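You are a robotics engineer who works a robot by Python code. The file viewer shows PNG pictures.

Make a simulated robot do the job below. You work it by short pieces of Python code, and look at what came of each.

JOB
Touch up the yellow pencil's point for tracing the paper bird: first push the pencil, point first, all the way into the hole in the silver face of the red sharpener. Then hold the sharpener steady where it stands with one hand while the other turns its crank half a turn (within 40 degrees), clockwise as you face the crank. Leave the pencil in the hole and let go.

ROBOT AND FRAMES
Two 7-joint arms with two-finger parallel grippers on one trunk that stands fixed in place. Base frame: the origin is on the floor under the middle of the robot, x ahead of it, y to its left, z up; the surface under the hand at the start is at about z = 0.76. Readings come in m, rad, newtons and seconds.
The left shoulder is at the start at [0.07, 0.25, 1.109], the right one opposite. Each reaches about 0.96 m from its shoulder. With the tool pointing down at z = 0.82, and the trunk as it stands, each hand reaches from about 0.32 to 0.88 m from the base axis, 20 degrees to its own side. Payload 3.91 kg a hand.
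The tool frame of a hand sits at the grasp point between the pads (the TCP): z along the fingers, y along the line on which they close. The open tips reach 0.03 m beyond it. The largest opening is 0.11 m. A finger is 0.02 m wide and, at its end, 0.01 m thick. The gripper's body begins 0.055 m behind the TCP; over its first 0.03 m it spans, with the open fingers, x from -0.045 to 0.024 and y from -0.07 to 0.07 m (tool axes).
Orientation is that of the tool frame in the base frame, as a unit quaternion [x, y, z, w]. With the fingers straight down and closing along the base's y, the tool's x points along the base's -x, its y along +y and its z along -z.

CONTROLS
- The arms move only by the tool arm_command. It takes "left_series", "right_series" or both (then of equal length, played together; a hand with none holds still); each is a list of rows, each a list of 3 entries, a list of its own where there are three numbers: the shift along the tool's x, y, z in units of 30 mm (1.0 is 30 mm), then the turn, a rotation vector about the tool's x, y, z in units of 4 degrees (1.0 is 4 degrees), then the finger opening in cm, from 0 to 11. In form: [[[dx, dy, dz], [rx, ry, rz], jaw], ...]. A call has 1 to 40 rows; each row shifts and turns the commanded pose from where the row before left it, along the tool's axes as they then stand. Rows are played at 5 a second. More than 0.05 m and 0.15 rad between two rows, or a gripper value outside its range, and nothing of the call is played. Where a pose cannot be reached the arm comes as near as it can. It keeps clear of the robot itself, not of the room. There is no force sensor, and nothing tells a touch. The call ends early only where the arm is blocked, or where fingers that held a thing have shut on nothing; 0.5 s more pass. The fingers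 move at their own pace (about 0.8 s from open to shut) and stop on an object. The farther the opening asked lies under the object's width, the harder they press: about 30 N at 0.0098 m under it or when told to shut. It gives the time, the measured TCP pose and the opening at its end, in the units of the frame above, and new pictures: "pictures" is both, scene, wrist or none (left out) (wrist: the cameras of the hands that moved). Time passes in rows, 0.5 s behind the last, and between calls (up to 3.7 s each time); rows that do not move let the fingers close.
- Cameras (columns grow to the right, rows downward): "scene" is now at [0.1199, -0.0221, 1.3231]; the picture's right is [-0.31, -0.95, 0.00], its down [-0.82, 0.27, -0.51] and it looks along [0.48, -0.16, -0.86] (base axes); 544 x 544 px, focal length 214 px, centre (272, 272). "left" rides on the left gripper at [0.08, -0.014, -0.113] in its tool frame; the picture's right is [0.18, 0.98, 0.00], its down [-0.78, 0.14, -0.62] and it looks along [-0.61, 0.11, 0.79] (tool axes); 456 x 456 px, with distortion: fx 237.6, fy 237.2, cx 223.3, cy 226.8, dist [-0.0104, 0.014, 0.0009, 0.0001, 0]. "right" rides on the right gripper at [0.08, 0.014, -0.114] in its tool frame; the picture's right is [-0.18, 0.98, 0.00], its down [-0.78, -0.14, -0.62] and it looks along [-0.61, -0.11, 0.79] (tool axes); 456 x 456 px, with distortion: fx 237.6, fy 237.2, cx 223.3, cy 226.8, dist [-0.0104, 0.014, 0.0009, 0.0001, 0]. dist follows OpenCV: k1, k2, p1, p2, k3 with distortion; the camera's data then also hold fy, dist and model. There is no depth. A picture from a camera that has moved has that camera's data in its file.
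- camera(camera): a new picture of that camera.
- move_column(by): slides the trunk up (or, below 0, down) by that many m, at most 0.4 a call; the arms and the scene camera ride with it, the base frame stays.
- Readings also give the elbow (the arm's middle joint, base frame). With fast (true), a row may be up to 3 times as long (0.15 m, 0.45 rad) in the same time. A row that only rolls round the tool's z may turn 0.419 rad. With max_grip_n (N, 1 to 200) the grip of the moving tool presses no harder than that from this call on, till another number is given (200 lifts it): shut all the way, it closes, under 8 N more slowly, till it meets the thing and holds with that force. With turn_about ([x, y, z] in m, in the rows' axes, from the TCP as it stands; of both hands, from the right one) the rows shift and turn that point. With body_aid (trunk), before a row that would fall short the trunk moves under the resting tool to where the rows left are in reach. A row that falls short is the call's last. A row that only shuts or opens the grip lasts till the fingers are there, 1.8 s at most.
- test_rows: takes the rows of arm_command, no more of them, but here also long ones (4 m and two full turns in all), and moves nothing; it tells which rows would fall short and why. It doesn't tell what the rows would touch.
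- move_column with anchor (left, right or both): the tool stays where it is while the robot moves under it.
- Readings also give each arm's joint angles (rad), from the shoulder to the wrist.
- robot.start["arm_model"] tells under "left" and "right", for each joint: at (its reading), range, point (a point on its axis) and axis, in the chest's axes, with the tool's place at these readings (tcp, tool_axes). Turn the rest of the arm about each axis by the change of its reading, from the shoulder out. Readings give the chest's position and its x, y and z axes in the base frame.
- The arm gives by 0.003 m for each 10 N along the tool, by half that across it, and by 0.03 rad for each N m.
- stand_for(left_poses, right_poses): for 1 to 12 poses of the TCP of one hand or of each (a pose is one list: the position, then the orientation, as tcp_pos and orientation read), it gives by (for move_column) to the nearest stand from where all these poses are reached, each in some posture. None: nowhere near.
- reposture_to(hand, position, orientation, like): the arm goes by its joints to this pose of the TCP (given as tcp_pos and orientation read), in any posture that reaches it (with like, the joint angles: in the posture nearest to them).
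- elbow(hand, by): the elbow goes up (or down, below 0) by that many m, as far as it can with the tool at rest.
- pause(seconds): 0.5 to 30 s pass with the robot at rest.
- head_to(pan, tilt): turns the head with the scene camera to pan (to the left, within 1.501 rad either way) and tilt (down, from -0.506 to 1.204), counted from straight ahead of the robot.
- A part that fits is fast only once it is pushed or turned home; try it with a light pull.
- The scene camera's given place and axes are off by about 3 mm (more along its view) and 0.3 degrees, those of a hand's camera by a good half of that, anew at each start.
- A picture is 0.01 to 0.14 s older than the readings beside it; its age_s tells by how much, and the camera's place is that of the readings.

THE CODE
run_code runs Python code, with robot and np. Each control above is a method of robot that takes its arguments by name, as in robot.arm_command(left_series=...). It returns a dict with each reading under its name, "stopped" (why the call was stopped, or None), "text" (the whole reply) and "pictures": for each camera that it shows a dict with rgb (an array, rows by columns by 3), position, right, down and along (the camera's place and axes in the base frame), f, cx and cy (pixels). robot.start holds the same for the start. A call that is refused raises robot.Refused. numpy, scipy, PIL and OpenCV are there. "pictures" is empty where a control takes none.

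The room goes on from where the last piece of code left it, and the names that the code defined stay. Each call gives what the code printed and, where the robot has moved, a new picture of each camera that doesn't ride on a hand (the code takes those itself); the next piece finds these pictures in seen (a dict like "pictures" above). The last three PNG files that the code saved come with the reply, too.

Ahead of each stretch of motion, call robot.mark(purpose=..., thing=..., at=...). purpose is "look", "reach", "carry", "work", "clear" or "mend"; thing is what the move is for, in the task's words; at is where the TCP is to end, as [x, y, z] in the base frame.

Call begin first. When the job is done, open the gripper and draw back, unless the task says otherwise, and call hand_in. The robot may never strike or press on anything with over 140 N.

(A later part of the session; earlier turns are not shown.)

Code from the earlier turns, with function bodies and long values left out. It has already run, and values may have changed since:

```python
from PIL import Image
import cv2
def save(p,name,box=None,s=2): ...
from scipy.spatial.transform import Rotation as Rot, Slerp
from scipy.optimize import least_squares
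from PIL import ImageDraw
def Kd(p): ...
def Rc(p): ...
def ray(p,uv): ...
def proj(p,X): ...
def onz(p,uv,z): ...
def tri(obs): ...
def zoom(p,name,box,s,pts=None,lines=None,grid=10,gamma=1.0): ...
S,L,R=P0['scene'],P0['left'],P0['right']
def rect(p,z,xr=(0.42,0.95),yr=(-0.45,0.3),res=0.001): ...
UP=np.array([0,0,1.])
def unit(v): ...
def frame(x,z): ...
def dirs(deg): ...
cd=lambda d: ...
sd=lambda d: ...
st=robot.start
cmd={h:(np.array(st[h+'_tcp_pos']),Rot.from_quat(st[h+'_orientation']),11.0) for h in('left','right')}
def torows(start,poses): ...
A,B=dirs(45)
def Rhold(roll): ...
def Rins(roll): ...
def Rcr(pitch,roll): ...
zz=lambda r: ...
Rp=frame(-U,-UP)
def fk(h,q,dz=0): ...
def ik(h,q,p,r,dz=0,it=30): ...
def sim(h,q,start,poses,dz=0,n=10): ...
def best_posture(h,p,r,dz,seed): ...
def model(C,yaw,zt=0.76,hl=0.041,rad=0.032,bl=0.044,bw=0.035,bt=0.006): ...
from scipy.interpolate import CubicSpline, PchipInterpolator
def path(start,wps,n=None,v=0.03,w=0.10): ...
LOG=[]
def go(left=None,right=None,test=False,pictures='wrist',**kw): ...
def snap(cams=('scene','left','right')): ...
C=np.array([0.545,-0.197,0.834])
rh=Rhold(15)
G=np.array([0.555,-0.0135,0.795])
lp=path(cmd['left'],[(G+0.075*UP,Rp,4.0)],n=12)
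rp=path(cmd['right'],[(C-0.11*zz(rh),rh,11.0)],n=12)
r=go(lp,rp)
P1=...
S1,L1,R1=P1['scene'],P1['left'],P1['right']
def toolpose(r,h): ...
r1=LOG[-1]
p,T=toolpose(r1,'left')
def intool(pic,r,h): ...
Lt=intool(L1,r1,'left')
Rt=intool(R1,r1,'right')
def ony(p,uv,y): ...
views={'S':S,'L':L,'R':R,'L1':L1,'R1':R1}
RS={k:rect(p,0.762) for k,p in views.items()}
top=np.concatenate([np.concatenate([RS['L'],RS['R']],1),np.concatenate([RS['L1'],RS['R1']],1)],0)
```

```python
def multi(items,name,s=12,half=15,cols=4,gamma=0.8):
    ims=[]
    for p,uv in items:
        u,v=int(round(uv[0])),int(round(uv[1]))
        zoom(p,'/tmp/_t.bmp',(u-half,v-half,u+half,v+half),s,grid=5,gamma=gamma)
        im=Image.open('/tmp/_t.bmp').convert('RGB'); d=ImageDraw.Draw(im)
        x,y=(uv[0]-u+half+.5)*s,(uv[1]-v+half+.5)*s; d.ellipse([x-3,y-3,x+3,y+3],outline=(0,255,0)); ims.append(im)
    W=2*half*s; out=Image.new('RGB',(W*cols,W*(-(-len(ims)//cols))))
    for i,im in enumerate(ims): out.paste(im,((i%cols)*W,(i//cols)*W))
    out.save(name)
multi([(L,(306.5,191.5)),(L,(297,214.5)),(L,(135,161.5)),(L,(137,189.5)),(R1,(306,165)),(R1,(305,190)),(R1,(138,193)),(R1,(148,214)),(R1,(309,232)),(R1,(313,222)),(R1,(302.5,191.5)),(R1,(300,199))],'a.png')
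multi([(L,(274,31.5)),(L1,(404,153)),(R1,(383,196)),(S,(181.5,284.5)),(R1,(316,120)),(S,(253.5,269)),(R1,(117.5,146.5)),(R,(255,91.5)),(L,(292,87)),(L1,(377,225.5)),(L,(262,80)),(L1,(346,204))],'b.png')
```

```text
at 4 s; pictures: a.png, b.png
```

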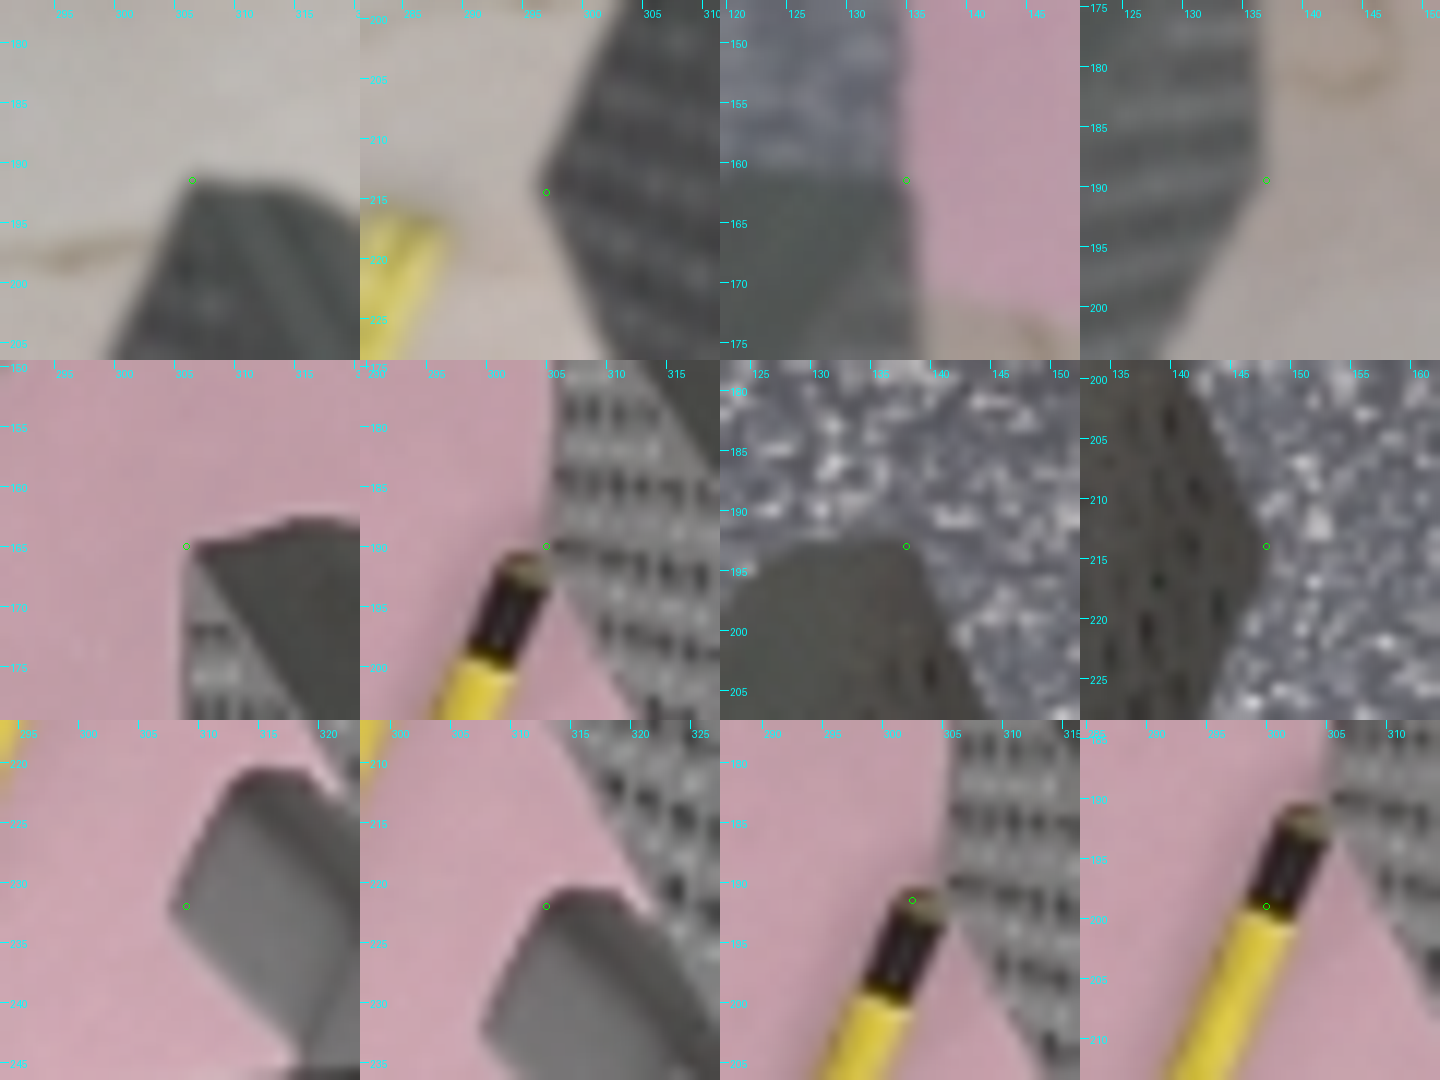

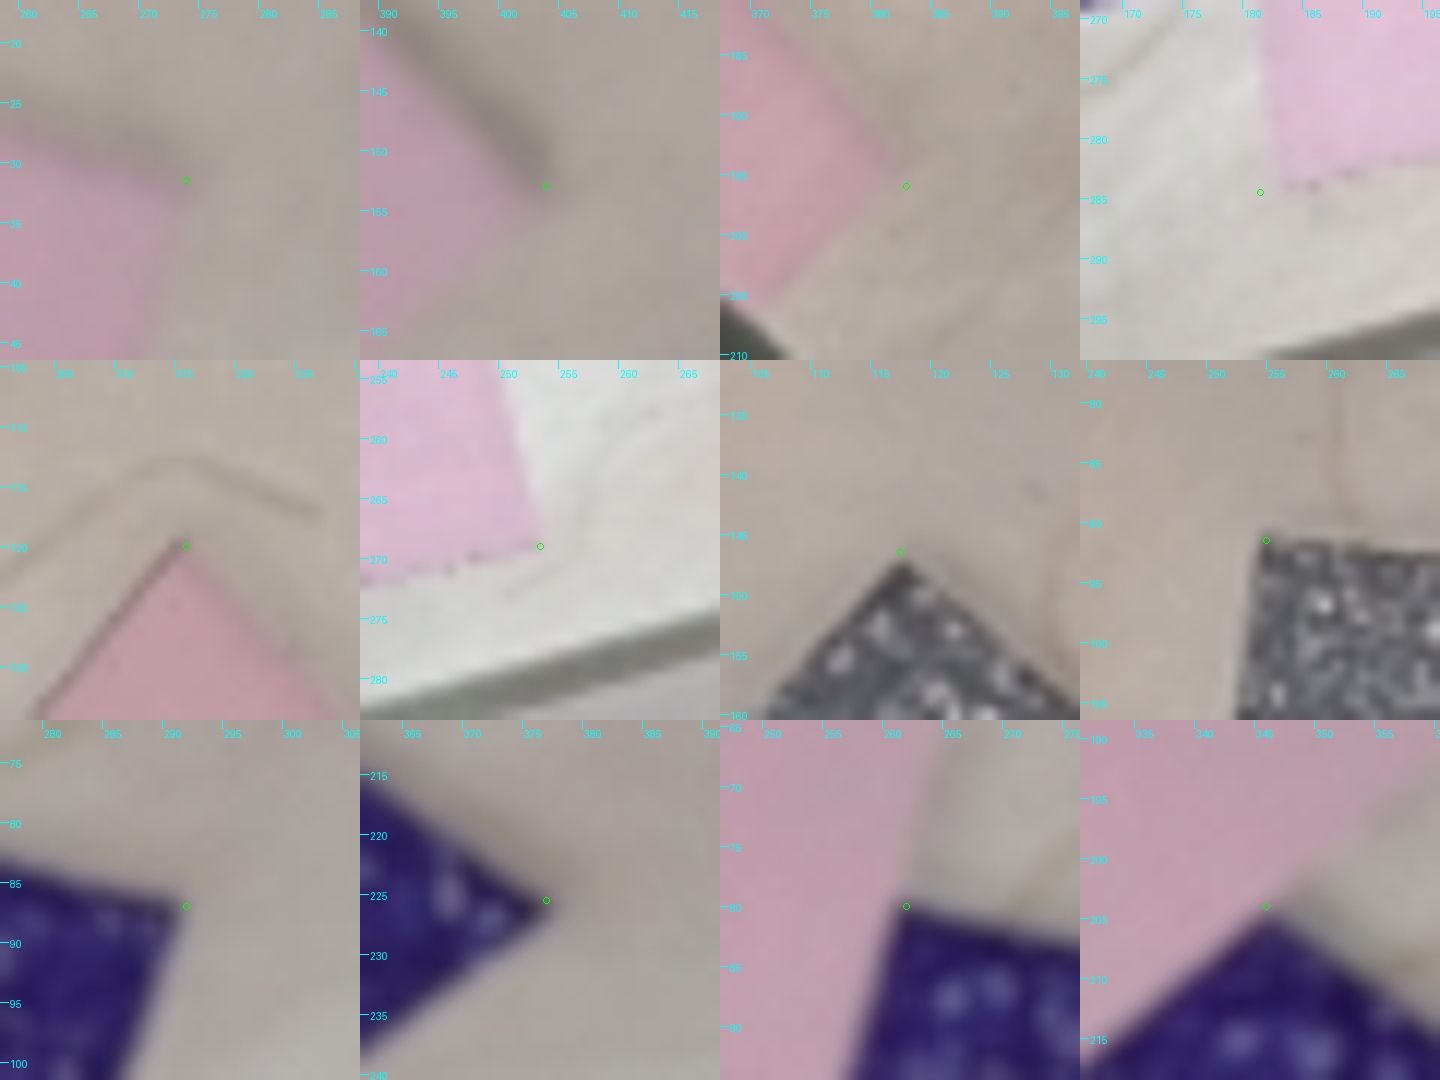

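```python
print('right open',ony(Rt,(305.8,164.8),0.055),ony(Rt,(304.5,191),0.055),ony(Rt,(138.3,192.3),-0.055),ony(Rt,(148,215),-0.055))
XR=(0.42,0.95);YR=(-0.45,0.3)
def rc2w(c,r_,z=0.762): return np.array([XR[1]-r_*0.001,YR[1]-c*0.001,z])
def prep(im):
    g=np.log(im.astype(np.float32)+20); return cv2.GaussianBlur(g,(0,0),1.5)-cv2.GaussianBlur(g,(0,0),10)
def automatch(views,refs,mask,hw=18,sr=14,thr=0.8):
    RS={k:rect(p,0.762) for k,p in views.items()}; PR={k:prep(v) for k,v in RS.items()}; tracks=[]
    for ref in refs:
        g=PR[ref].mean(2); m=mask.copy(); m[cv2.dilate((RS[ref].sum(2)==0).astype(np.uint8),np.ones((61,61)))>0]=0
        m[:hw+sr+1]=0;m[-hw-sr-1:]=0;m[:,:hw+sr+1]=0;m[:,-hw-sr-1:]=0
        cs=cv2.goodFeaturesToTrack(g,200,0.002,25,mask=m,blockSize=15)
        if cs is None: continue
        for c,r_ in cs[:,0].astype(int):
            T=PR[ref][r_-hw:r_+hw+1,c-hw:c+hw+1]; tr={ref:proj(views[ref],rc2w(c,r_))[0]}
            for k in views:
                if k==ref: continue
                W=PR[k][r_-hw-sr:r_+hw+sr+1,c-hw-sr:c+hw+sr+1]; M=cv2.matchTemplate(W,T,cv2.TM_CCOEFF_NORMED)
                j,i=np.unravel_index(M.argmax(),M.shape)
                if M[j,i]<thr or min(i,j)<1 or max(i,j)>=2*sr: continue
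                H=np.array([[M[j,i+1]+M[j,i-1]-2*M[j,i],(M[j+1,i+1]+M[j-1,i-1]-M[j+1,i-1]-M[j-1,i+1])/4],[0,M[j+1,i]+M[j-1,i]-2*M[j,i]]]);H[1,0]=H[0,1]
                ev=np.linalg.eigvalsh(-H)
                if ev[0]<0.15*ev[1]: continue
                d=-np.linalg.solve(H,[(M[j,i+1]-M[j,i-1])/2,(M[j+1,i]-M[j-1,i])/2])
                tr[k]=proj(views[k],rc2w(c+i-sr+d[0],r_+j-sr+d[1]))[0]
            if len(tr)>1: tracks.append((rc2w(c,r_),tr))
    return tracks
mask=np.full(RS['L'].shape[:2],255,np.uint8); mask[325:480,385:600]=0; mask[260:440,245:345]=0
tracks=automatch(views,['L','R','L1','R1'],mask)
print(len(tracks)); 
for X,tr in tracks: print(np.round(X[:2],3),list(tr),end='; ')
```

```text
right open [0.0112 0.055  0.0295] [-0.0085  0.055   0.0305] [ 0.0129 -0.055   0.0268] [-0.0052 -0.055   0.0258]
147
[0.539 0.139] ['L', 'S', 'L1']; [ 0.763 -0.017] ['L', 'S', 'R']; [0.539 0.184] ['L', 'S', 'L1']; [0.761 0.115] ['L', 'S']; [0.802 0.102] ['L', 'S', 'R']; [0.823 0.178] ['L', 'S']; [ 0.819 -0.017] ['L', 'S', 'R']; [0.558 0.164] ['L', 'S', 'L1']; [0.805 0.134] ['L', 'S', 'R']; [0.596 0.176] ['L', 'L1']; [0.777 0.159] ['L', 'S']; [0.742 0.135] ['L', 'S']; [0.634 0.157] ['L', 'S']; [0.77  0.071] ['L', 'S', 'R']; [0.705 0.137] ['L', 'S']; [0.819 0.037] ['L', 'S', 'R']; [ 0.628 -0.24 ] ['L', 'R', 'R1']; [0.57 0.14] ['L', 'L1']; [ 0.89  -0.347] ['L', 'S', 'R']; [ 0.662 -0.098] ['L', 'R', 'R1']; [0.806 0.074] ['L', 'S', 'R']; [0.735 0.162] ['L', 'S']; [0.806 0.007] ['L', 'S', 'R']; [ 0.658 -0.161] ['L', 'R', 'R1']; [ 0.659 -0.279] ['L', 'R', 'R1']; [ 0.688 -0.241] ['L', 'S', 'R']; [ 0.635 -0.21 ] ['L', 'R', 'R1']; [ 0.658 -0.136] ['L', 'S', 'R', 'L1', 'R1']; [ 0.791 -0.247] ['L', 'S', 'R']; [ 0.717 -0.187] ['L', 'S', 'R']; [ 0.762 -0.234] ['L', 'S', 'R']; [ 0.661 -0.213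] ['L', 'R']; [0.805 0.16 ] ['L', 'S']; [ 0.779 -0.282] ['L', 'S', 'R']; [ 0.715 -0.286] ['L', 'S', 'R', 'R1']; [0.579 0.236] ['L', 'S']; [ 0.734 -0.24 ] ['L', 'S', 'R']; [ 0.69  -0.103] ['L', 'R', 'R1']; [0.795 0.049] ['L', 'S', 'R']; [0.816 0.24 ] ['L', 'S']; [ 0.734 -0.214] ['L', 'S', 'R']; [ 0.685 -0.167] ['L', 'R', 'R1']; [ 0.766 -0.31 ] ['L', 'R', 'R1']; [ 0.714 -0.119] ['L', 'R']; [ 0.824 -0.306] ['L', 'S', 'R']; [ 0.69  -0.284] ['L', 'R', 'R1']; [ 0.828 -0.275] ['L', 'S', 'R']; [ 0.791 -0.319] ['L', 'R']; [ 0.66  -0.247] ['L', 'R']; [ 0.708 -0.256] ['L', 'S', 'R']; [0.827 0.122] ['L', 'S', 'R']; [ 0.668 -0.187] ['L', 'R']; [ 0.765 -0.204] ['L', 'R']; [ 0.75  -0.288] ['L', 'S', 'R']; [ 0.863 -0.308] ['L', 'S', 'R']; [ 0.684 -0.132] ['L', 'S', 'R', 'L1', 'R1']; [ 0.72  -0.157] ['L', 'S', 'R', 'R1']; [ 0.739 -0.265] ['L', 'R']; [ 0.711 -0.23 ] ['L', 'S', 'R']; [0.861 0.05 ] ['L', 'S', 'R']; [ 0.845 -0.334] ['L', 'R']; [0.501 0.203] ['L', 'S', 'L1']; [0.853 0.159] ['L', 'S']; [0.469 0.137] ['L', 'L1']; [0.502 0.139] ['L', 'L1']; [0.473 0.177] ['L', 'S']; [ 0.766 -0.021] ['R', 'S', 'L']; [ 0.823 -0.021] ['R', 'S', 'L']; [0.772 0.068] ['R', 'S', 'L']; [0.823 0.036] ['R', 'S', 'L']; [ 0.631 -0.243] ['R', 'L', 'R1']; [0.824 0.073] ['R', 'S', 'L']; [0.816 0.006] ['R', 'L']; [ 0.669 -0.181] ['R', 'L', 'R1']; [ 0.666 -0.097] ['R', 'L', 'R1']; [ 0.667 -0.257] ['R', 'L']; [ 0.702 -0.249] ['R', 'L']; [ 0.726 -0.278] ['R', 'L']; [ 0.638 -0.204] ['R', 'L', 'R1']; [ 0.66  -0.228] ['R', 'L']; [ 0.796 -0.014] ['R', 'S', 'L']; [ 0.894 -0.352] ['R', 'S', 'L']; [0.799 0.066] ['R', 'L']; [ 0.705 -0.101] ['R', 'L']; [ 0.705 -0.294] ['R', 'L', 'R1']; [ 0.641 -0.275] ['R', 'L', 'R1']; [ 0.664 -0.151] ['R', 'L', 'L1', 'R1']; [ 0.726 -0.226] ['R', 'L']; [ 0.782 -0.284] ['R', 'L']; [ 0.671 -0.284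] ['R', 'L', 'R1']; [ 0.765 -0.238] ['R', 'L']; [ 0.716 -0.183] ['R', 'S', 'L']; [ 0.797 -0.317] ['R', 'S', 'L', 'R1']; [ 0.691 -0.193] ['R', 'L']; [ 0.831 -0.331] ['R', 'L']; [ 0.825 -0.297] ['R', 'L']; [ 0.806 -0.27 ] ['R', 'L']; [ 0.688 -0.164] ['R', 'L', 'R1']; [ 0.66  -0.122] ['R', 'L', 'L1', 'R1']; [ 0.855 -0.324] ['R', 'L']; [ 0.769 -0.313] ['R', 'S', 'L', 'R1']; [ 0.741 -0.302] ['R', 'L', 'R1']; [ 0.756 -0.281] ['R', 'L']; [ 0.831 -0.27 ] ['R', 'L']; [ 0.685 -0.12 ] ['R', 'L', 'L1', 'R1']; [ 0.718 -0.129] ['R', 'L']; [ 0.762 -0.213] ['R', 'L']; [ 0.751 -0.18 ] ['R', 'L']; [ 0.715 -0.156] ['R', 'S', 'L', 'L1', 'R1']; [ 0.738 -0.249] ['R', 'L']; [ 0.759 -0.078] ['R', 'L']; [0.865 0.049] ['R', 'S', 'L']; [ 0.778 -0.34 ] ['R', 'S', 'L']; [ 0.786 -0.385] ['R', 'S']; [ 0.81  -0.402] ['R', 'S']; [ 0.63  -0.094] ['R', 'L']; [ 0.515 -0.342] ['R', 'S']; [0.539 0.141] ['L1', 'S', 'L']; [0.54  0.186] ['L1', 'S', 'L']; [0.597 0.181] ['L1', 'L']; [0.56  0.164] ['L1', 'S', 'L']; [0.59  0.157] ['L1', 'S', 'L']; [ 0.663 -0.159] ['L1', 'R', 'R1']; [ 0.675 -0.13 ] ['L1', 'L', 'R', 'R1']; [ 0.719 -0.158] ['L1', 'R']; [ 0.69  -0.152] ['L1', 'L', 'R', 'R1']; [ 0.705 -0.13 ] ['L1', 'L', 'R', 'R1']; [0.502 0.203] ['L1', 'S', 'L']; [0.469 0.139] ['L1', 'L']; [0.508 0.14 ] ['L1', 'S', 'L']; [0.548 0.213] ['L1', 'S', 'L']; [ 0.632 -0.243] ['R1', 'L', 'R']; [ 0.666 -0.105] ['R1', 'L', 'R']; [ 0.662 -0.163] ['R1', 'L', 'R']; [ 0.692 -0.099] ['R1', 'R']; [ 0.684 -0.129] ['R1', 'L', 'R', 'L1']; [ 0.689 -0.163] ['R1', 'L', 'R']; [ 0.641 -0.276] ['R1', 'L', 'R']; [ 0.718 -0.287] ['R1', 'L', 'R']; [ 0.66  -0.138] ['R1', 'S', 'L', 'R', 'L1']; [ 0.646 -0.204] ['R1', 'L', 'R']; [ 0.717 -0.16 ] ['R1', 'L', 'R']; [ 0.693 -0.285] ['R1', 'L', 'R']; [ 0.761 -0.312] ['R1', 'L', 'R']; [ 0.709 -0.125] ['R1',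 'L1']; [ 0.642 -0.098] ['R1', 'R', 'L1']; [0.745 0.159] ['R1', 'L1'];
at 4 s; pictures: none, as the robot has not moved
```

```python
def adj(p,d):
    Rm=Rc(p); q=dict(p); q['position']=p['position']+Rm@d[:3]
    R2=Rm@Rot.from_rotvec(d[3:]).as_matrix(); q['right'],q['down'],q['along']=R2.T; return q
def rays(p,uv):
    K,d=Kd(p); n=cv2.undistortPoints(np.array(uv,float).reshape(-1,1,2),K,d)[:,0]
    return np.c_[n,np.ones(len(n))]@Rc(p).T
man={'tip':{'S':(206.8,226.6),'L':(195.5,141.5),'R':(423.2,91.4),'L1':(205,244.6)},
 'end':{'S':(229.4,251.7),'L':(174.4,63.3),'R':(417.5,4.0),'L1':(225,132.5),'R1':(303.3,191.7)},
 'pk1':{'L':(274,32.7),'L1':(403.6,154.3),'R1':(382.5,194.5),'S':(183,284)},
 'pk2':{'R1':(315.6,119.5),'S':(253.7,269.2)},
 'knob':{'S':(261.2,222.5),'L':(94,89.3),'R':(334.8,70.5),'L1':(34.8,120.2)}}
Lt['position']=np.array([0.080,-0.0137,-0.1128]); Rt['position']=np.array([0.0803,0.0143,-0.113])
fing={'L':[((306.3,191.3),1,0.055),((296.3,213.7),-1,0.055),((135,161.5),1,-0.055),((136.8,189.7),-1,-0.055),((192.5,172),1,-0.02),((255,182.3),1,0.02),((248,206),-1,0.02)],
      'R':[((305.8,164.8),1,0.055),((304.5,191),-1,0.055),((138.3,192.3),1,-0.055),((148,215),-1,-0.055)]}
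def bundle(views,tracks,man):
    vk=list(views); mk=list(man)
    obs={k:([i for i,(X,tr) in enumerate(tracks) if k in tr],np.array([tr[k] for X,tr in tracks if k in tr])) for k in vk}
    def unpack(x):
        mount={c:x[6*i:6*i+6] for i,c in enumerate('SLR')}; o=18
        nz={k:x[o+6*i:o+6*i+6] for i,k in enumerate(vk)}; o+=6*len(vk)
        return mount,nz,x[o:o+4],x[o+4:].reshape(-1,3)
    def f(x):
        mount,nz,(zt,tz,fw,gap),X=unpack(x); res=[]
        Vw={k:adj(views[k],mount[k[0]]+nz[k]) for k in vk}
        acc=np.zeros((len(tracks),3));ws=np.zeros(len(tracks));H={}
        for k in vk:
            idx,uv=obs[k]
            if not idx: continue
            v=rays(Vw[k],uv); o=Vw[k]['position']; t=(zt-o[2])/v[:,2]; sg=t/views[k]['f']*0.6
            H[k]=(o+v*t[:,None],sg); acc[idx]+=H[k][0]/sg[:,None]**2; ws[idx]+=1/sg**2
        acc/=ws[:,None]
        for k in H:
            e=((H[k][0]-acc[obs[k][0]])[:,:2]/H[k][1][:,None]).ravel(); res.append(e/(1+e**2)**0.35)
        for i,m in enumerate(mk):
            for k,uv in man[m].items(): res.append((proj(Vw[k],X[i])[0]-uv)/0.5)
        for c,pt in(('L',Lt),('R',Rt)):
            q=adj(pt,mount[c])
            for uv,s,y in fing[c]: res.append((proj(q,[s*fw,y+np.sign(y)*gap,tz])[0]-uv)/0.7)
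        for c in 'SLR':
            sc=1 if c=='S' else 0.6
            res.append(mount[c]/(sc*np.array([.003,.003,.005,.0052,.0052,.0052])))
        for k in vk: res.append(nz[k]/np.array([.0008]*3+[.002]*3))
        res.append([(zt-0.762)/0.005,(tz-0.03)/0.003,(fw-0.01)/0.002,gap/0.0005])
        return np.concatenate(res)
    x0=np.r_[np.zeros(18+6*len(vk)),0.762,0.03,0.01,0,np.concatenate([tri([(views[k],uv) for k,uv in man[m].items()])[0] for m in mk])]
    s=least_squares(f,x0,x_scale=0.001); mount,nz,par,X=unpack(s.x)
    sg=unpack(np.sqrt(np.diag(np.linalg.inv(s.jac.T@s.jac))))
    Vw={k:adj(views[k],mount[k[0]]+nz[k]) for k in vk}
    print('cost',s.cost,len(s.fun),'zt,tipz,fw,gap',par,sg[2])
    for c in mount: print(c,mount[c])
    for k in nz: print(' ',k,nz[k])
    for i,m in enumerate(mk): print(m,X[i],sg[3][i],{k:np.round(proj(Vw[k],X[i])[0]-uv,1).tolist() for k,uv in man[m].items()})
    return Vw,mount,par,dict(zip(mk,X))
Vw,mount,par,X=bundle(views,tracks,man)
```

```text
cost 42.30346069818749 920 zt,tipz,fw,gap [0.7627 0.0286 0.0095 0.0004] [0.0016 0.0014 0.0002 0.0003]
S [-0.0003  0.0001 -0.0019 -0.0037  0.0046 -0.0015]
L [ 0.0009  0.0012  0.0043 -0.0014 -0.002  -0.0005]
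R [ 0.0007  0.0009  0.0017  0.0005  0.0035 -0.002 ]
  S [-0.      0.     -0.     -0.0005  0.0007 -0.0002]
  L [ 0.0001  0.0001 -0.0006 -0.0002 -0.0008 -0.001 ]
  R [ 0.0004 -0.0005  0.0002  0.0008  0.0009 -0.0006]
  L1 [-0.0003 -0.0001  0.0005 -0.0001 -0.0007  0.0015]
  R1 [-0.0002  0.0002 -0.0004 -0.0002  0.0004 -0.0001]
tip [0.665  0.0302 0.7691] [0.0012 0.0009 0.0019] {'S': [0.2, -0.1], 'L': [-0.0, 0.3], 'R': [-0.0, -0.2], 'L1': [0.0, -0.0]}
end [ 0.5405 -0.0192  0.7684] [0.0008 0.0007 0.0018] {'S': [-0.4, -0.4], 'L': [-0.1, 0.5], 'R': [-0.0, 0.3], 'L1': [0.2, -0.6], 'R1': [0.3, 0.1]}
pk1 [0.4706 0.1353 0.7627] [0.0009 0.0012 0.0019] {'L': [0.1, -0.6], 'L1': [-0.5, 0.2], 'R1': [0.4, 0.1], 'S': [-0.3, 0.1]}
pk2 [ 0.4571 -0.0766  0.7606] [0.001  0.0013 0.0023] {'R1': [0.0, 0.0], 'S': [0.0, 0.0]}
knob [ 0.5973 -0.1441  0.8016] [0.0009 0.0007 0.0017] {'S': [-0.0, -0.2], 'L': [0.0, 0.3], 'R': [-0.2, -0.4], 'L1': [0.0, 0.0]}
at 4 s; pictures: none, as the robot has not moved
```

```python
sil={'R1':[(242.6,100.8),(252.4,180.8),(197.6,189.5)],'L':[(0,33.5),(48,81.3),(25,57.8)],'R':[(314,0),(343.7,34.8)],'S':[(276,209.9),(294,217)]}
def fsil(x):
    A_,B_=dirs(x[0]); c=np.array([0.545,-0.197,x[2]])+x[1]*B_; res=[]
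    for k in sil:
        for uv in sil[k]:
            o,v=ray(Vw[k],uv); n=unit(np.cross(v,A_)); res.append((abs((o-c)@n)-x[3])/np.linalg.norm(o-c)*237)
    return res
s=least_squares(fsil,[45,0,0.834,0.03],x_scale=[1,.001,.001,.001]); print(s.x,s.fun)
for k,uv,z in [('R1',(161.3,97.4),.767),('R1',(184.8,175.3),.767),('R1',(226.4,80.8),.767),('L1',(52,-0.5),.762),('L1',(78.6,54.1),.762),('L1',(77,57),.767),('L1',(15,76.8),.767),('R',(261.3,40.5),.767),('R',(300,77),.767),('L1',(36.5,0),.767),('L1',(61.5,48),.767)]:
    print(k,uv,onz(Vw[k],uv,z))
yaw=s.x[0]; A_,B_=dirs(yaw); C_=np.array([0.545,-0.197,s.x[2]])+s.x[1]*B_+0.001*A_
Ls=model(C_,yaw,zt=0.761,hl=0.038,rad=s.x[3])
zoom(Vw['S'],'a.png',(252,202,308,258),14,lines=Ls)
zoom(Vw['L'],'l.png',(0,0,112,112),7,lines=Ls)
zoom(Vw['R1'],'r.png',(140,75,270,205),7,lines=Ls)
```

```text
[45.3554 -0.0007  0.8321  0.0288] [-0.3316 -0.1112  0.0645 -0.1921 -0.1545 -0.432   0.5099  0.2846  0.7582  0.1868]
R1 (161.3, 97.4) [ 0.5403 -0.2537  0.767 ]
R1 (184.8, 175.3) [ 0.6033 -0.1906  0.767 ]
R1 (226.4, 80.8) [ 0.4895 -0.2039  0.767 ]
L1 (52, -0.5) [ 0.5312 -0.1616  0.762 ]
L1 (78.6, 54.1) [ 0.5523 -0.1414  0.762 ]
L1 (77, 57) [ 0.5533 -0.14    0.767 ]
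L1 (15, 76.8) [ 0.5916 -0.1773  0.767 ]
R (261.3, 40.5) [ 0.5387 -0.2544  0.767 ]
R (300, 77) [ 0.602  -0.1905  0.767 ]
L1 (36.5, 0) [ 0.5359 -0.1674  0.767 ]
L1 (61.5, 48) [ 0.5537 -0.1504  0.767 ]
at 4 s; pictures: a.png, l.png, r.png
```

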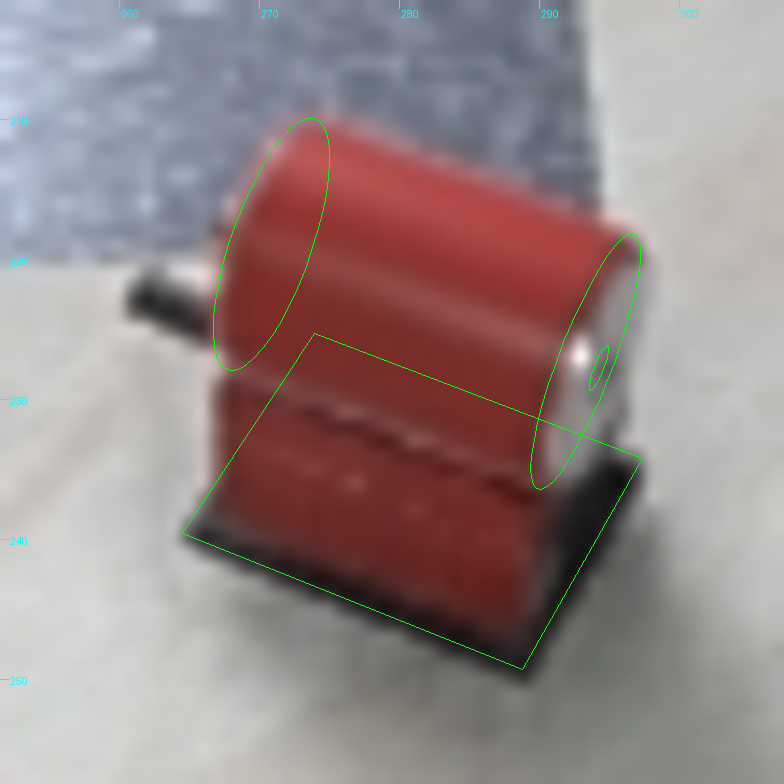

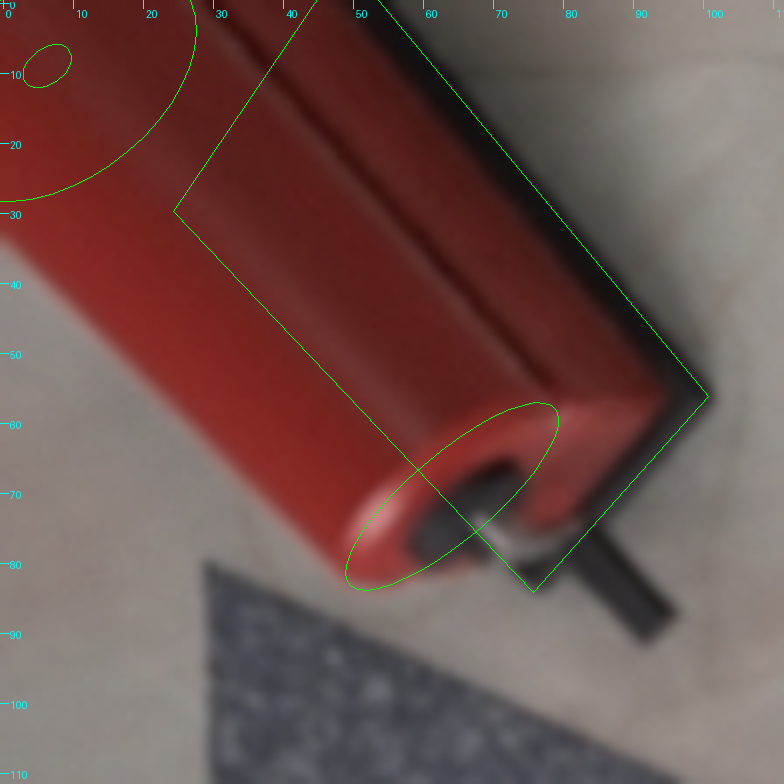

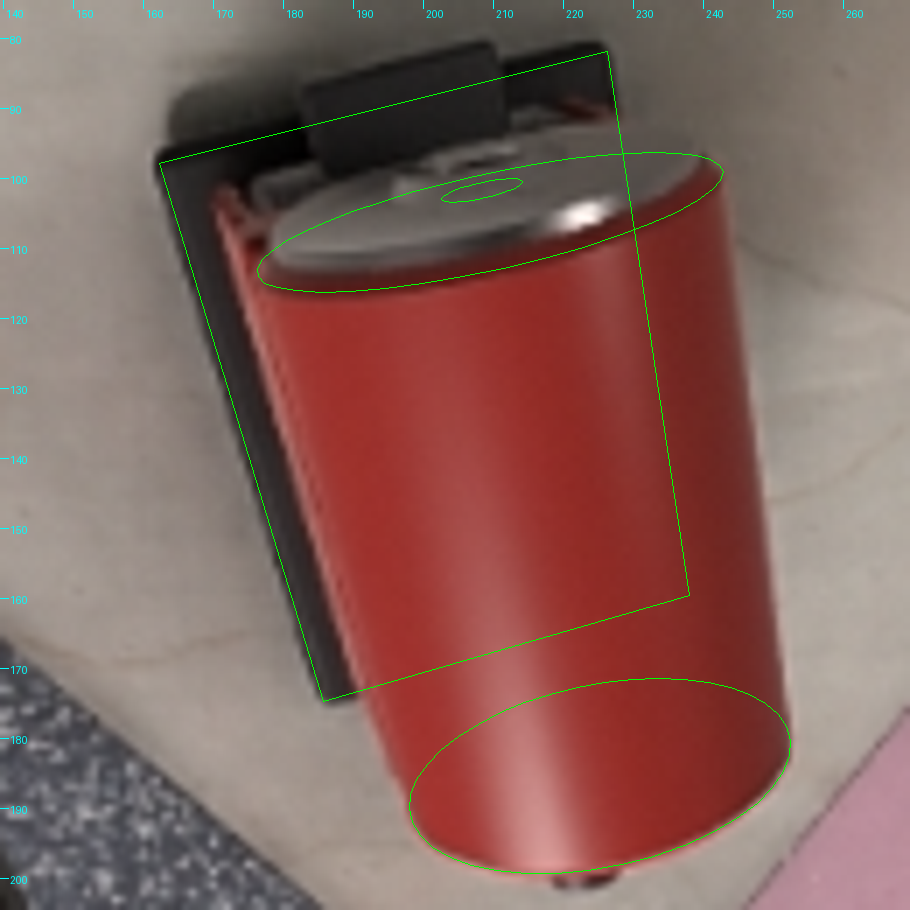

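```python
A,B=dirs(45.3); C=np.array([0.5463,-0.1968,0.832])
loc=lambda X_:np.array([A,B,UP])@(np.array(X_)-C)
def onplane(p,uv,n,X0):
    o,v=ray(p,uv); return o+v*((X0-o)@n)/(v@n)
for uv in [(14.3,49.5),(32.5,51),(61.5,49),(0,27)]: print(loc(onplane(Vw['L1'],uv,B,C+0.028*B)))
for uv in [(79,55),(29.5,0)]: print(loc(onplane(Vw['L'],uv,B,C+0.028*B)))
print('knob end',loc(X['knob']),'root',loc(onplane(Vw['L1'],(8.5,83.5),B,X['knob'])))
print('knob dia',np.linalg.norm(np.cross(ray(Vw['L1'],(43.7,117))[1],ray(Vw['L1'],(25.7,123.4))[1]))*np.linalg.norm(X['knob']-L1['position']))
print('hub end',loc(onplane(Vw['R1'],(222.5,201.4),UP,C+0.005*UP)))
d=X['tip']-X['end']; print(np.degrees(np.arctan2(d[1],d[0])),np.linalg.norm(d))
zoom(S1,'a.png',(170,70,340,260),6,grid=20)
```

```text
[ 0.0386  0.028  -0.0158]
[ 0.0394  0.028  -0.0303]
[ 0.0389  0.028  -0.0632]
[ 0.0292  0.028  -0.0161]
[ 0.035   0.028  -0.0156]
[-0.034  0.028 -0.012]
knob end [ 0.0733  0.0008 -0.0304] root [ 0.0505  0.0008 -0.03  ]
knob dia 0.012294684761365634
hub end [ 0.0542 -0.0069  0.005 ]
21.63624842770424 0.13392671244285767
at 4 s; pictures: a.png
```

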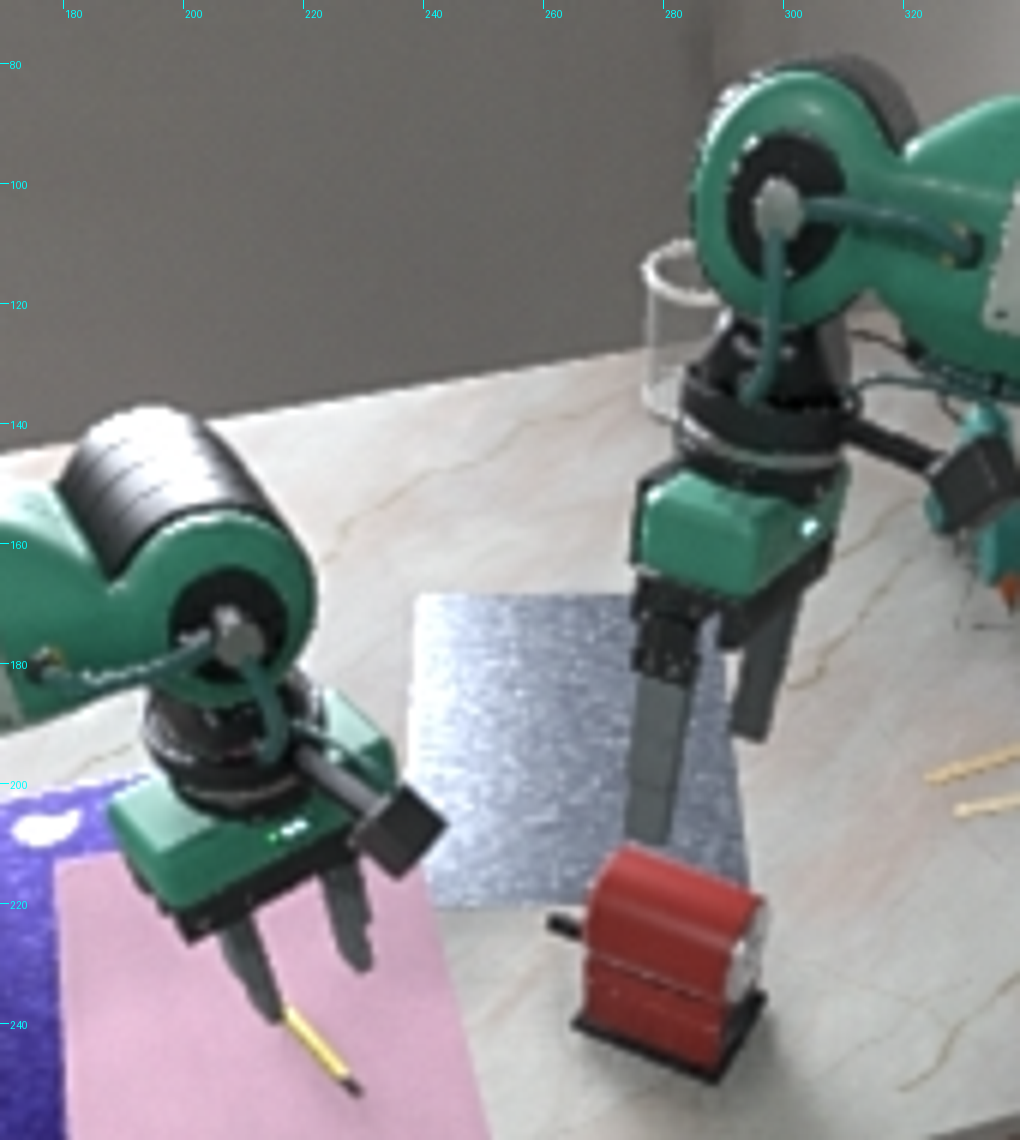

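```python
U,V=dirs(21.6)
G=X['end']+0.014*U; G[2]=0.795
rh=Rhold(12); PH=C-0.022*zz(rh)
# bring my record of the commanded poses in line with the readings
cmd['right']=(cmd['right'][0]+np.array([-0.0004,0.0026,-0.0005]),cmd['right'][1],cmd['right'][2])
cmd['left']=(cmd['left'][0]+np.array([0.0002,0.0,0.0010]),cmd['left'][1],cmd['left'][2])
robot.mark(purpose='reach',thing='yellow pencil (left hand) and red sharpener (right hand)',at=G.tolist())
lp=path(cmd['left'],[(G,Rp,2.2)],n=6)
rp=path(cmd['right'],[(PH,rh,8.0)],n=6)
r=go(lp,rp)
def cal(P): return {c:adj(p,mount[c[0].upper()]) for c,p in P.items()}
if r:
    P2=snap(); Q=cal(P2)
    zoom(Q['left'],'l.png',(140,130,320,310),5.5,pts=[X['end'],X['tip']]); zoom(Q['right'],'r.png',(60,30,380,350),3,grid=50,lines=model(C,45.3,zt=0.761,hl=0.038,rad=0.029))
```

```text
left pos [0.5533, -0.0124, 0.7955] err mm [-0.2127  1.6178  0.5   ] rot err deg [ 0.2466 -0.0696  0.1884] w 0.0228 q [1.426, 0.278, -1.7, 1.623, -1.726, 1.412, -1.396] elbow [0.4568, 0.3404, 1.0482]
right pos [0.5498, -0.2012, 0.855] err mm [ 0.2488 -1.1826  1.4808] rot err deg [0.2913 0.0771 0.1276] w 0.0787 q [1.463, 0.817, -1.599, 1.81, -1.461, 1.44, -2.962] elbow [0.353, -0.5298, 1.0765]
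t 5.6 stopped None
at 6 s; pictures: scene, l.png, r.png
```

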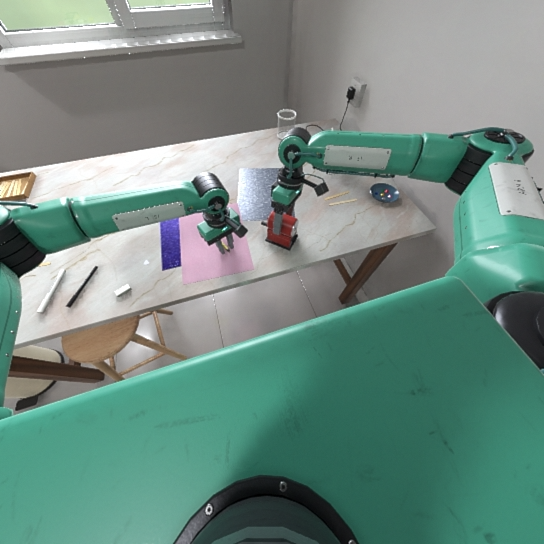

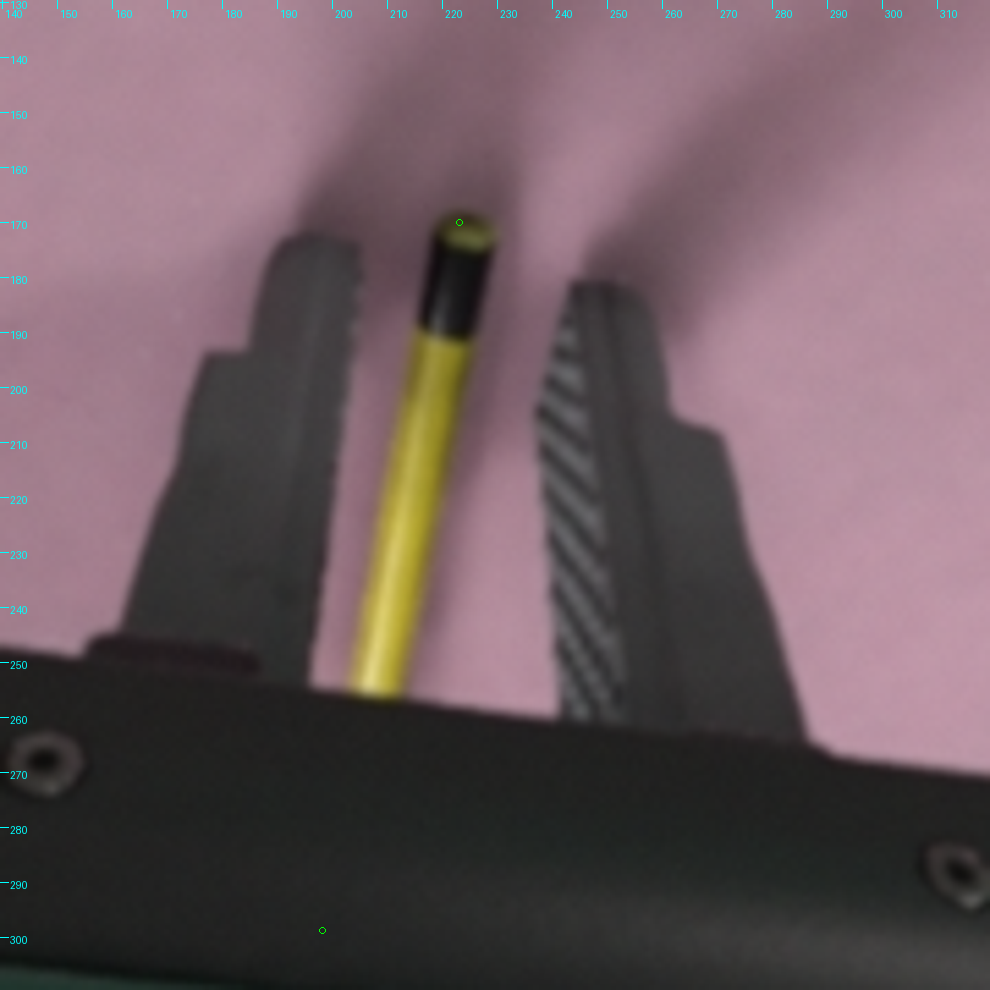

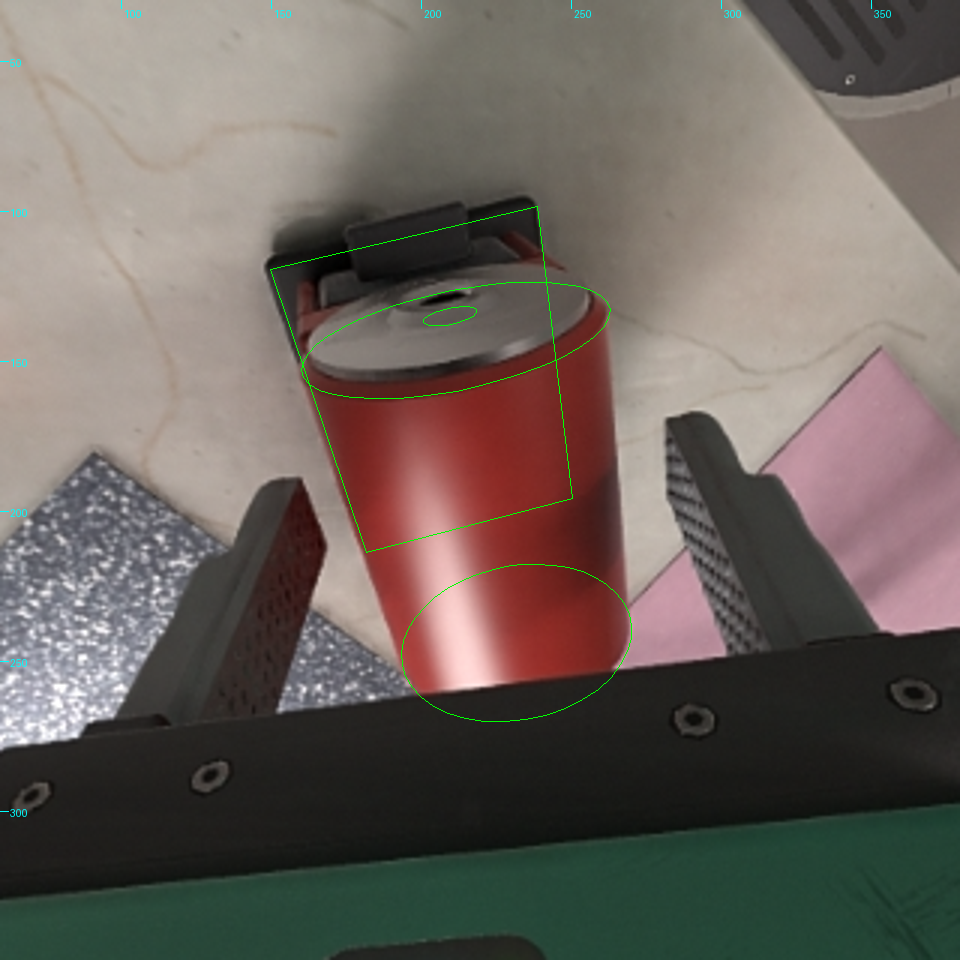

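```python
r2=LOG[-1]
views.update({'L2':P2['left'],'R2':P2['right']})
zoom(P2['left'],'l.png',(0,0,456,456),2.2,grid=50)
man['end']['L2']=(224,171.7)
man['pk2']['R2']=(353,144.5)
man['hole']={'R1':(206.8,96.8),'R2':(207.5,127.7),'S':(294.4,229)}
man['bc1']={'R1':(161.3,97.4),'R':(261.3,40.5),'R2':(147.3,117.3)}
tracks=automatch(views,['L','R','L1','R1','L2','R2'],mask)
print(len(tracks),sum('L2' in t for _,t in tracks),sum('R2' in t for _,t in tracks))
Vw,mount,par,X=bundle(views,tracks,man)
def truetool(pic,c):
    q=adj(Lt if c=='L' else Rt,mount[c]); Rm=Rc(pic)@Rc(q).T
    return pic['position']-Rm@q['position'],Rot.from_matrix(Rm)
print('left tool',truetool(Vw['L2'],'L')[0],'right tool',truetool(Vw['R2'],'R')[0],PH)
print('hole',loc(X['hole']))
multi([(P2['right'],(353,144.5)),(P2['right'],(207.5,127.7)),(P2['right'],(147.3,117.3)),(P2['left'],(224,171.7))],'a.png')
```

```text
159 7 17
cost 74.24997454003199 1036 zt,tipz,fw,gap [0.762  0.0287 0.0095 0.0003] [0.0015 0.0014 0.0002 0.0003]
S [ 0.0003  0.0002 -0.0026 -0.0042  0.0039 -0.0019]
L [ 0.0008  0.0011  0.0044 -0.0018 -0.0016 -0.    ]
R [ 0.0006  0.0008  0.0018 -0.0004  0.0043 -0.001 ]
  S [ 0.      0.     -0.0001 -0.0006  0.0006 -0.0003]
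  L [ 0.0003  0.0002 -0.0008 -0.0002 -0.0004 -0.0015]
  R [ 0.0003 -0.0006  0.0004  0.0012  0.0005 -0.0011]
  L1 [-0.0002 -0.0001  0.0007  0.     -0.0002  0.0005]
  R1 [-0.0001  0.0004 -0.0002  0.0007 -0.0005 -0.0004]
  L2 [-0.0006 -0.0006  0.      0.0001 -0.0009  0.0017]
  R2 [ 0.0002  0.0003 -0.0002 -0.002   0.002   0.0014]
tip [0.6653 0.0307 0.7684] [0.0011 0.0009 0.0018] {'S': [0.1, -0.1], 'L': [0.0, 0.3], 'R': [-0.1, -0.3], 'L1': [0.0, -0.0]}
end [ 0.5407 -0.019   0.7683] [0.0007 0.0006 0.0016] {'S': [-0.4, -0.5], 'L': [-0.2, 0.6], 'R': [0.1, 0.3], 'L1': [0.1, -0.3], 'R1': [0.3, 0.1], 'L2': [0.1, -0.3]}
pk1 [0.4705 0.1358 0.7622] [0.0008 0.0011 0.0018] {'L': [0.1, -0.6], 'L1': [-0.5, 0.3], 'R1': [0.4, -0.1], 'S': [-0.3, 0.1]}
pk2 [ 0.4571 -0.0763  0.7601] [0.0008 0.0013 0.002 ] {'R1': [-0.0, -0.2], 'S': [-0.1, -0.0], 'R2': [-0.0, 0.1]}
knob [ 0.5975 -0.1439  0.8011] [0.0008 0.0006 0.0016] {'S': [-0.1, -0.2], 'L': [0.0, 0.4], 'R': [-0.2, -0.4], 'L1': [0.0, 0.0]}
hole [ 0.5153 -0.2275  0.8286] [0.0007 0.0007 0.0023] {'R1': [0.4, 0.7], 'R2': [-0.2, -0.4], 'S': [0.5, -0.1]}
bc1 [ 0.5397 -0.2538  0.7689] [0.0009 0.0007 0.0041] {'R1': [0.1, -0.4], 'R': [0.5, 0.5], 'R2': [-0.1, 0.0]}
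left tool [ 0.5536 -0.013   0.7952] right tool [ 0.5492 -0.2007  0.8545] [ 0.5496 -0.2     0.8535]
hole [-0.0437  0.0005 -0.0034]
at 6 s; pictures: l.png, a.png
```

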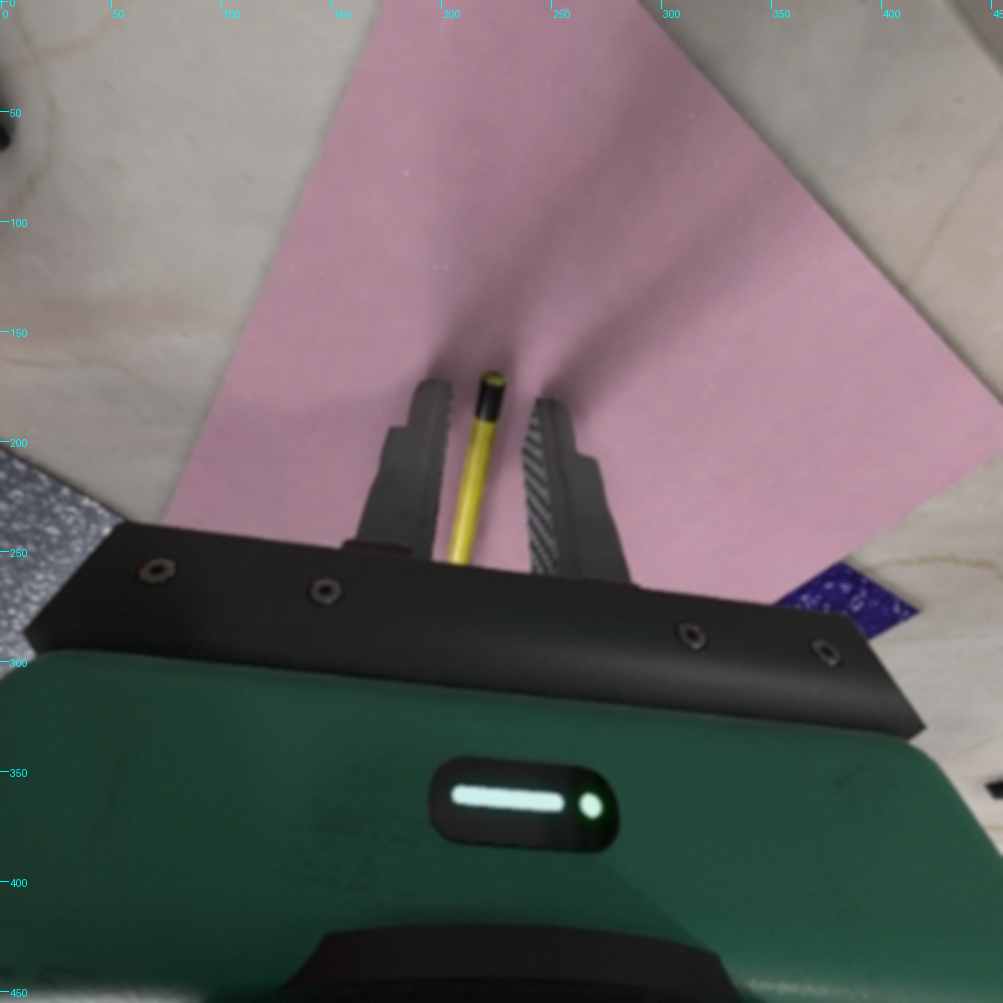

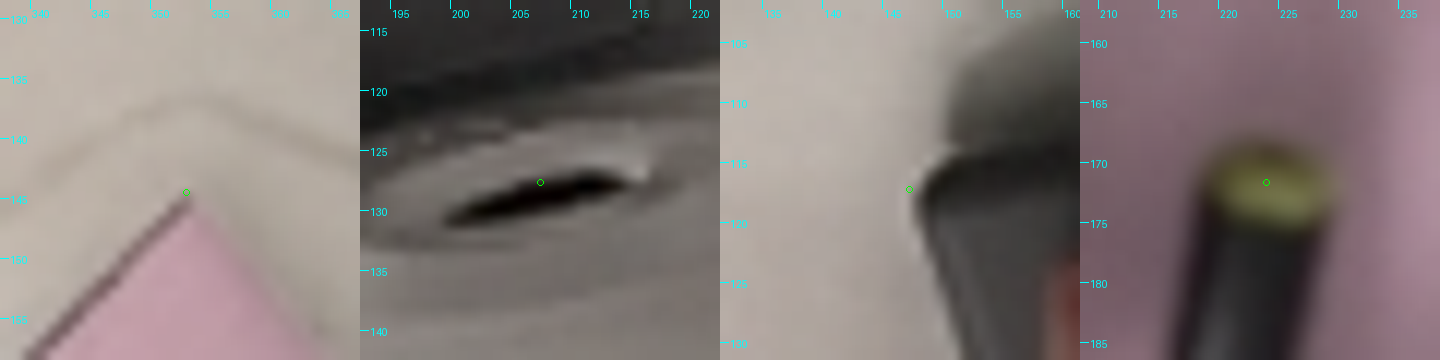

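```python
G2=G-0.0012*UP; PH2=PH+0.002*zz(rh)+0.0008*B
robot.mark(purpose='reach',thing='yellow pencil (left hand) and red sharpener (right hand)',at=G2.tolist())
r=go([(G2,Rp,1.6),(G2,Rp,0)],[(PH2,rh,7.0),(PH2,rh,0)],max_grip_n=22)
if r:
    P3=snap(); Q=cal(P3)
    zoom(Q['left'],'l.png',(140,130,320,310),5.5,pts=[X['end'],X['tip']]); zoom(Q['right'],'r.png',(60,30,380,350),3,grid=50,lines=model(C,45.3,zt=0.761,hl=0.038,rad=0.029))
```

```text
left pos [0.5542, -0.0123, 0.7937] err mm [ 0.6873  1.7178 -0.1   ] rot err deg [0.4502 0.0859 0.1884] w 0.0069 q [1.424, 0.276, -1.7, 1.62, -1.724, 1.414, -1.396] elbow [0.4567, 0.3402, 1.0471]
right pos [0.5476, -0.2007, 0.853] err mm [-1.087  -1.5378  1.437 ] rot err deg [-0.1261 -0.1687 -0.3736] w 0.0567 q [1.463, 0.815, -1.6, 1.815, -1.468, 1.438, -2.943] elbow [0.3579, -0.5285, 1.0731]
t 7.2 stopped None
at 7 s; pictures: scene, l.png, r.png
```

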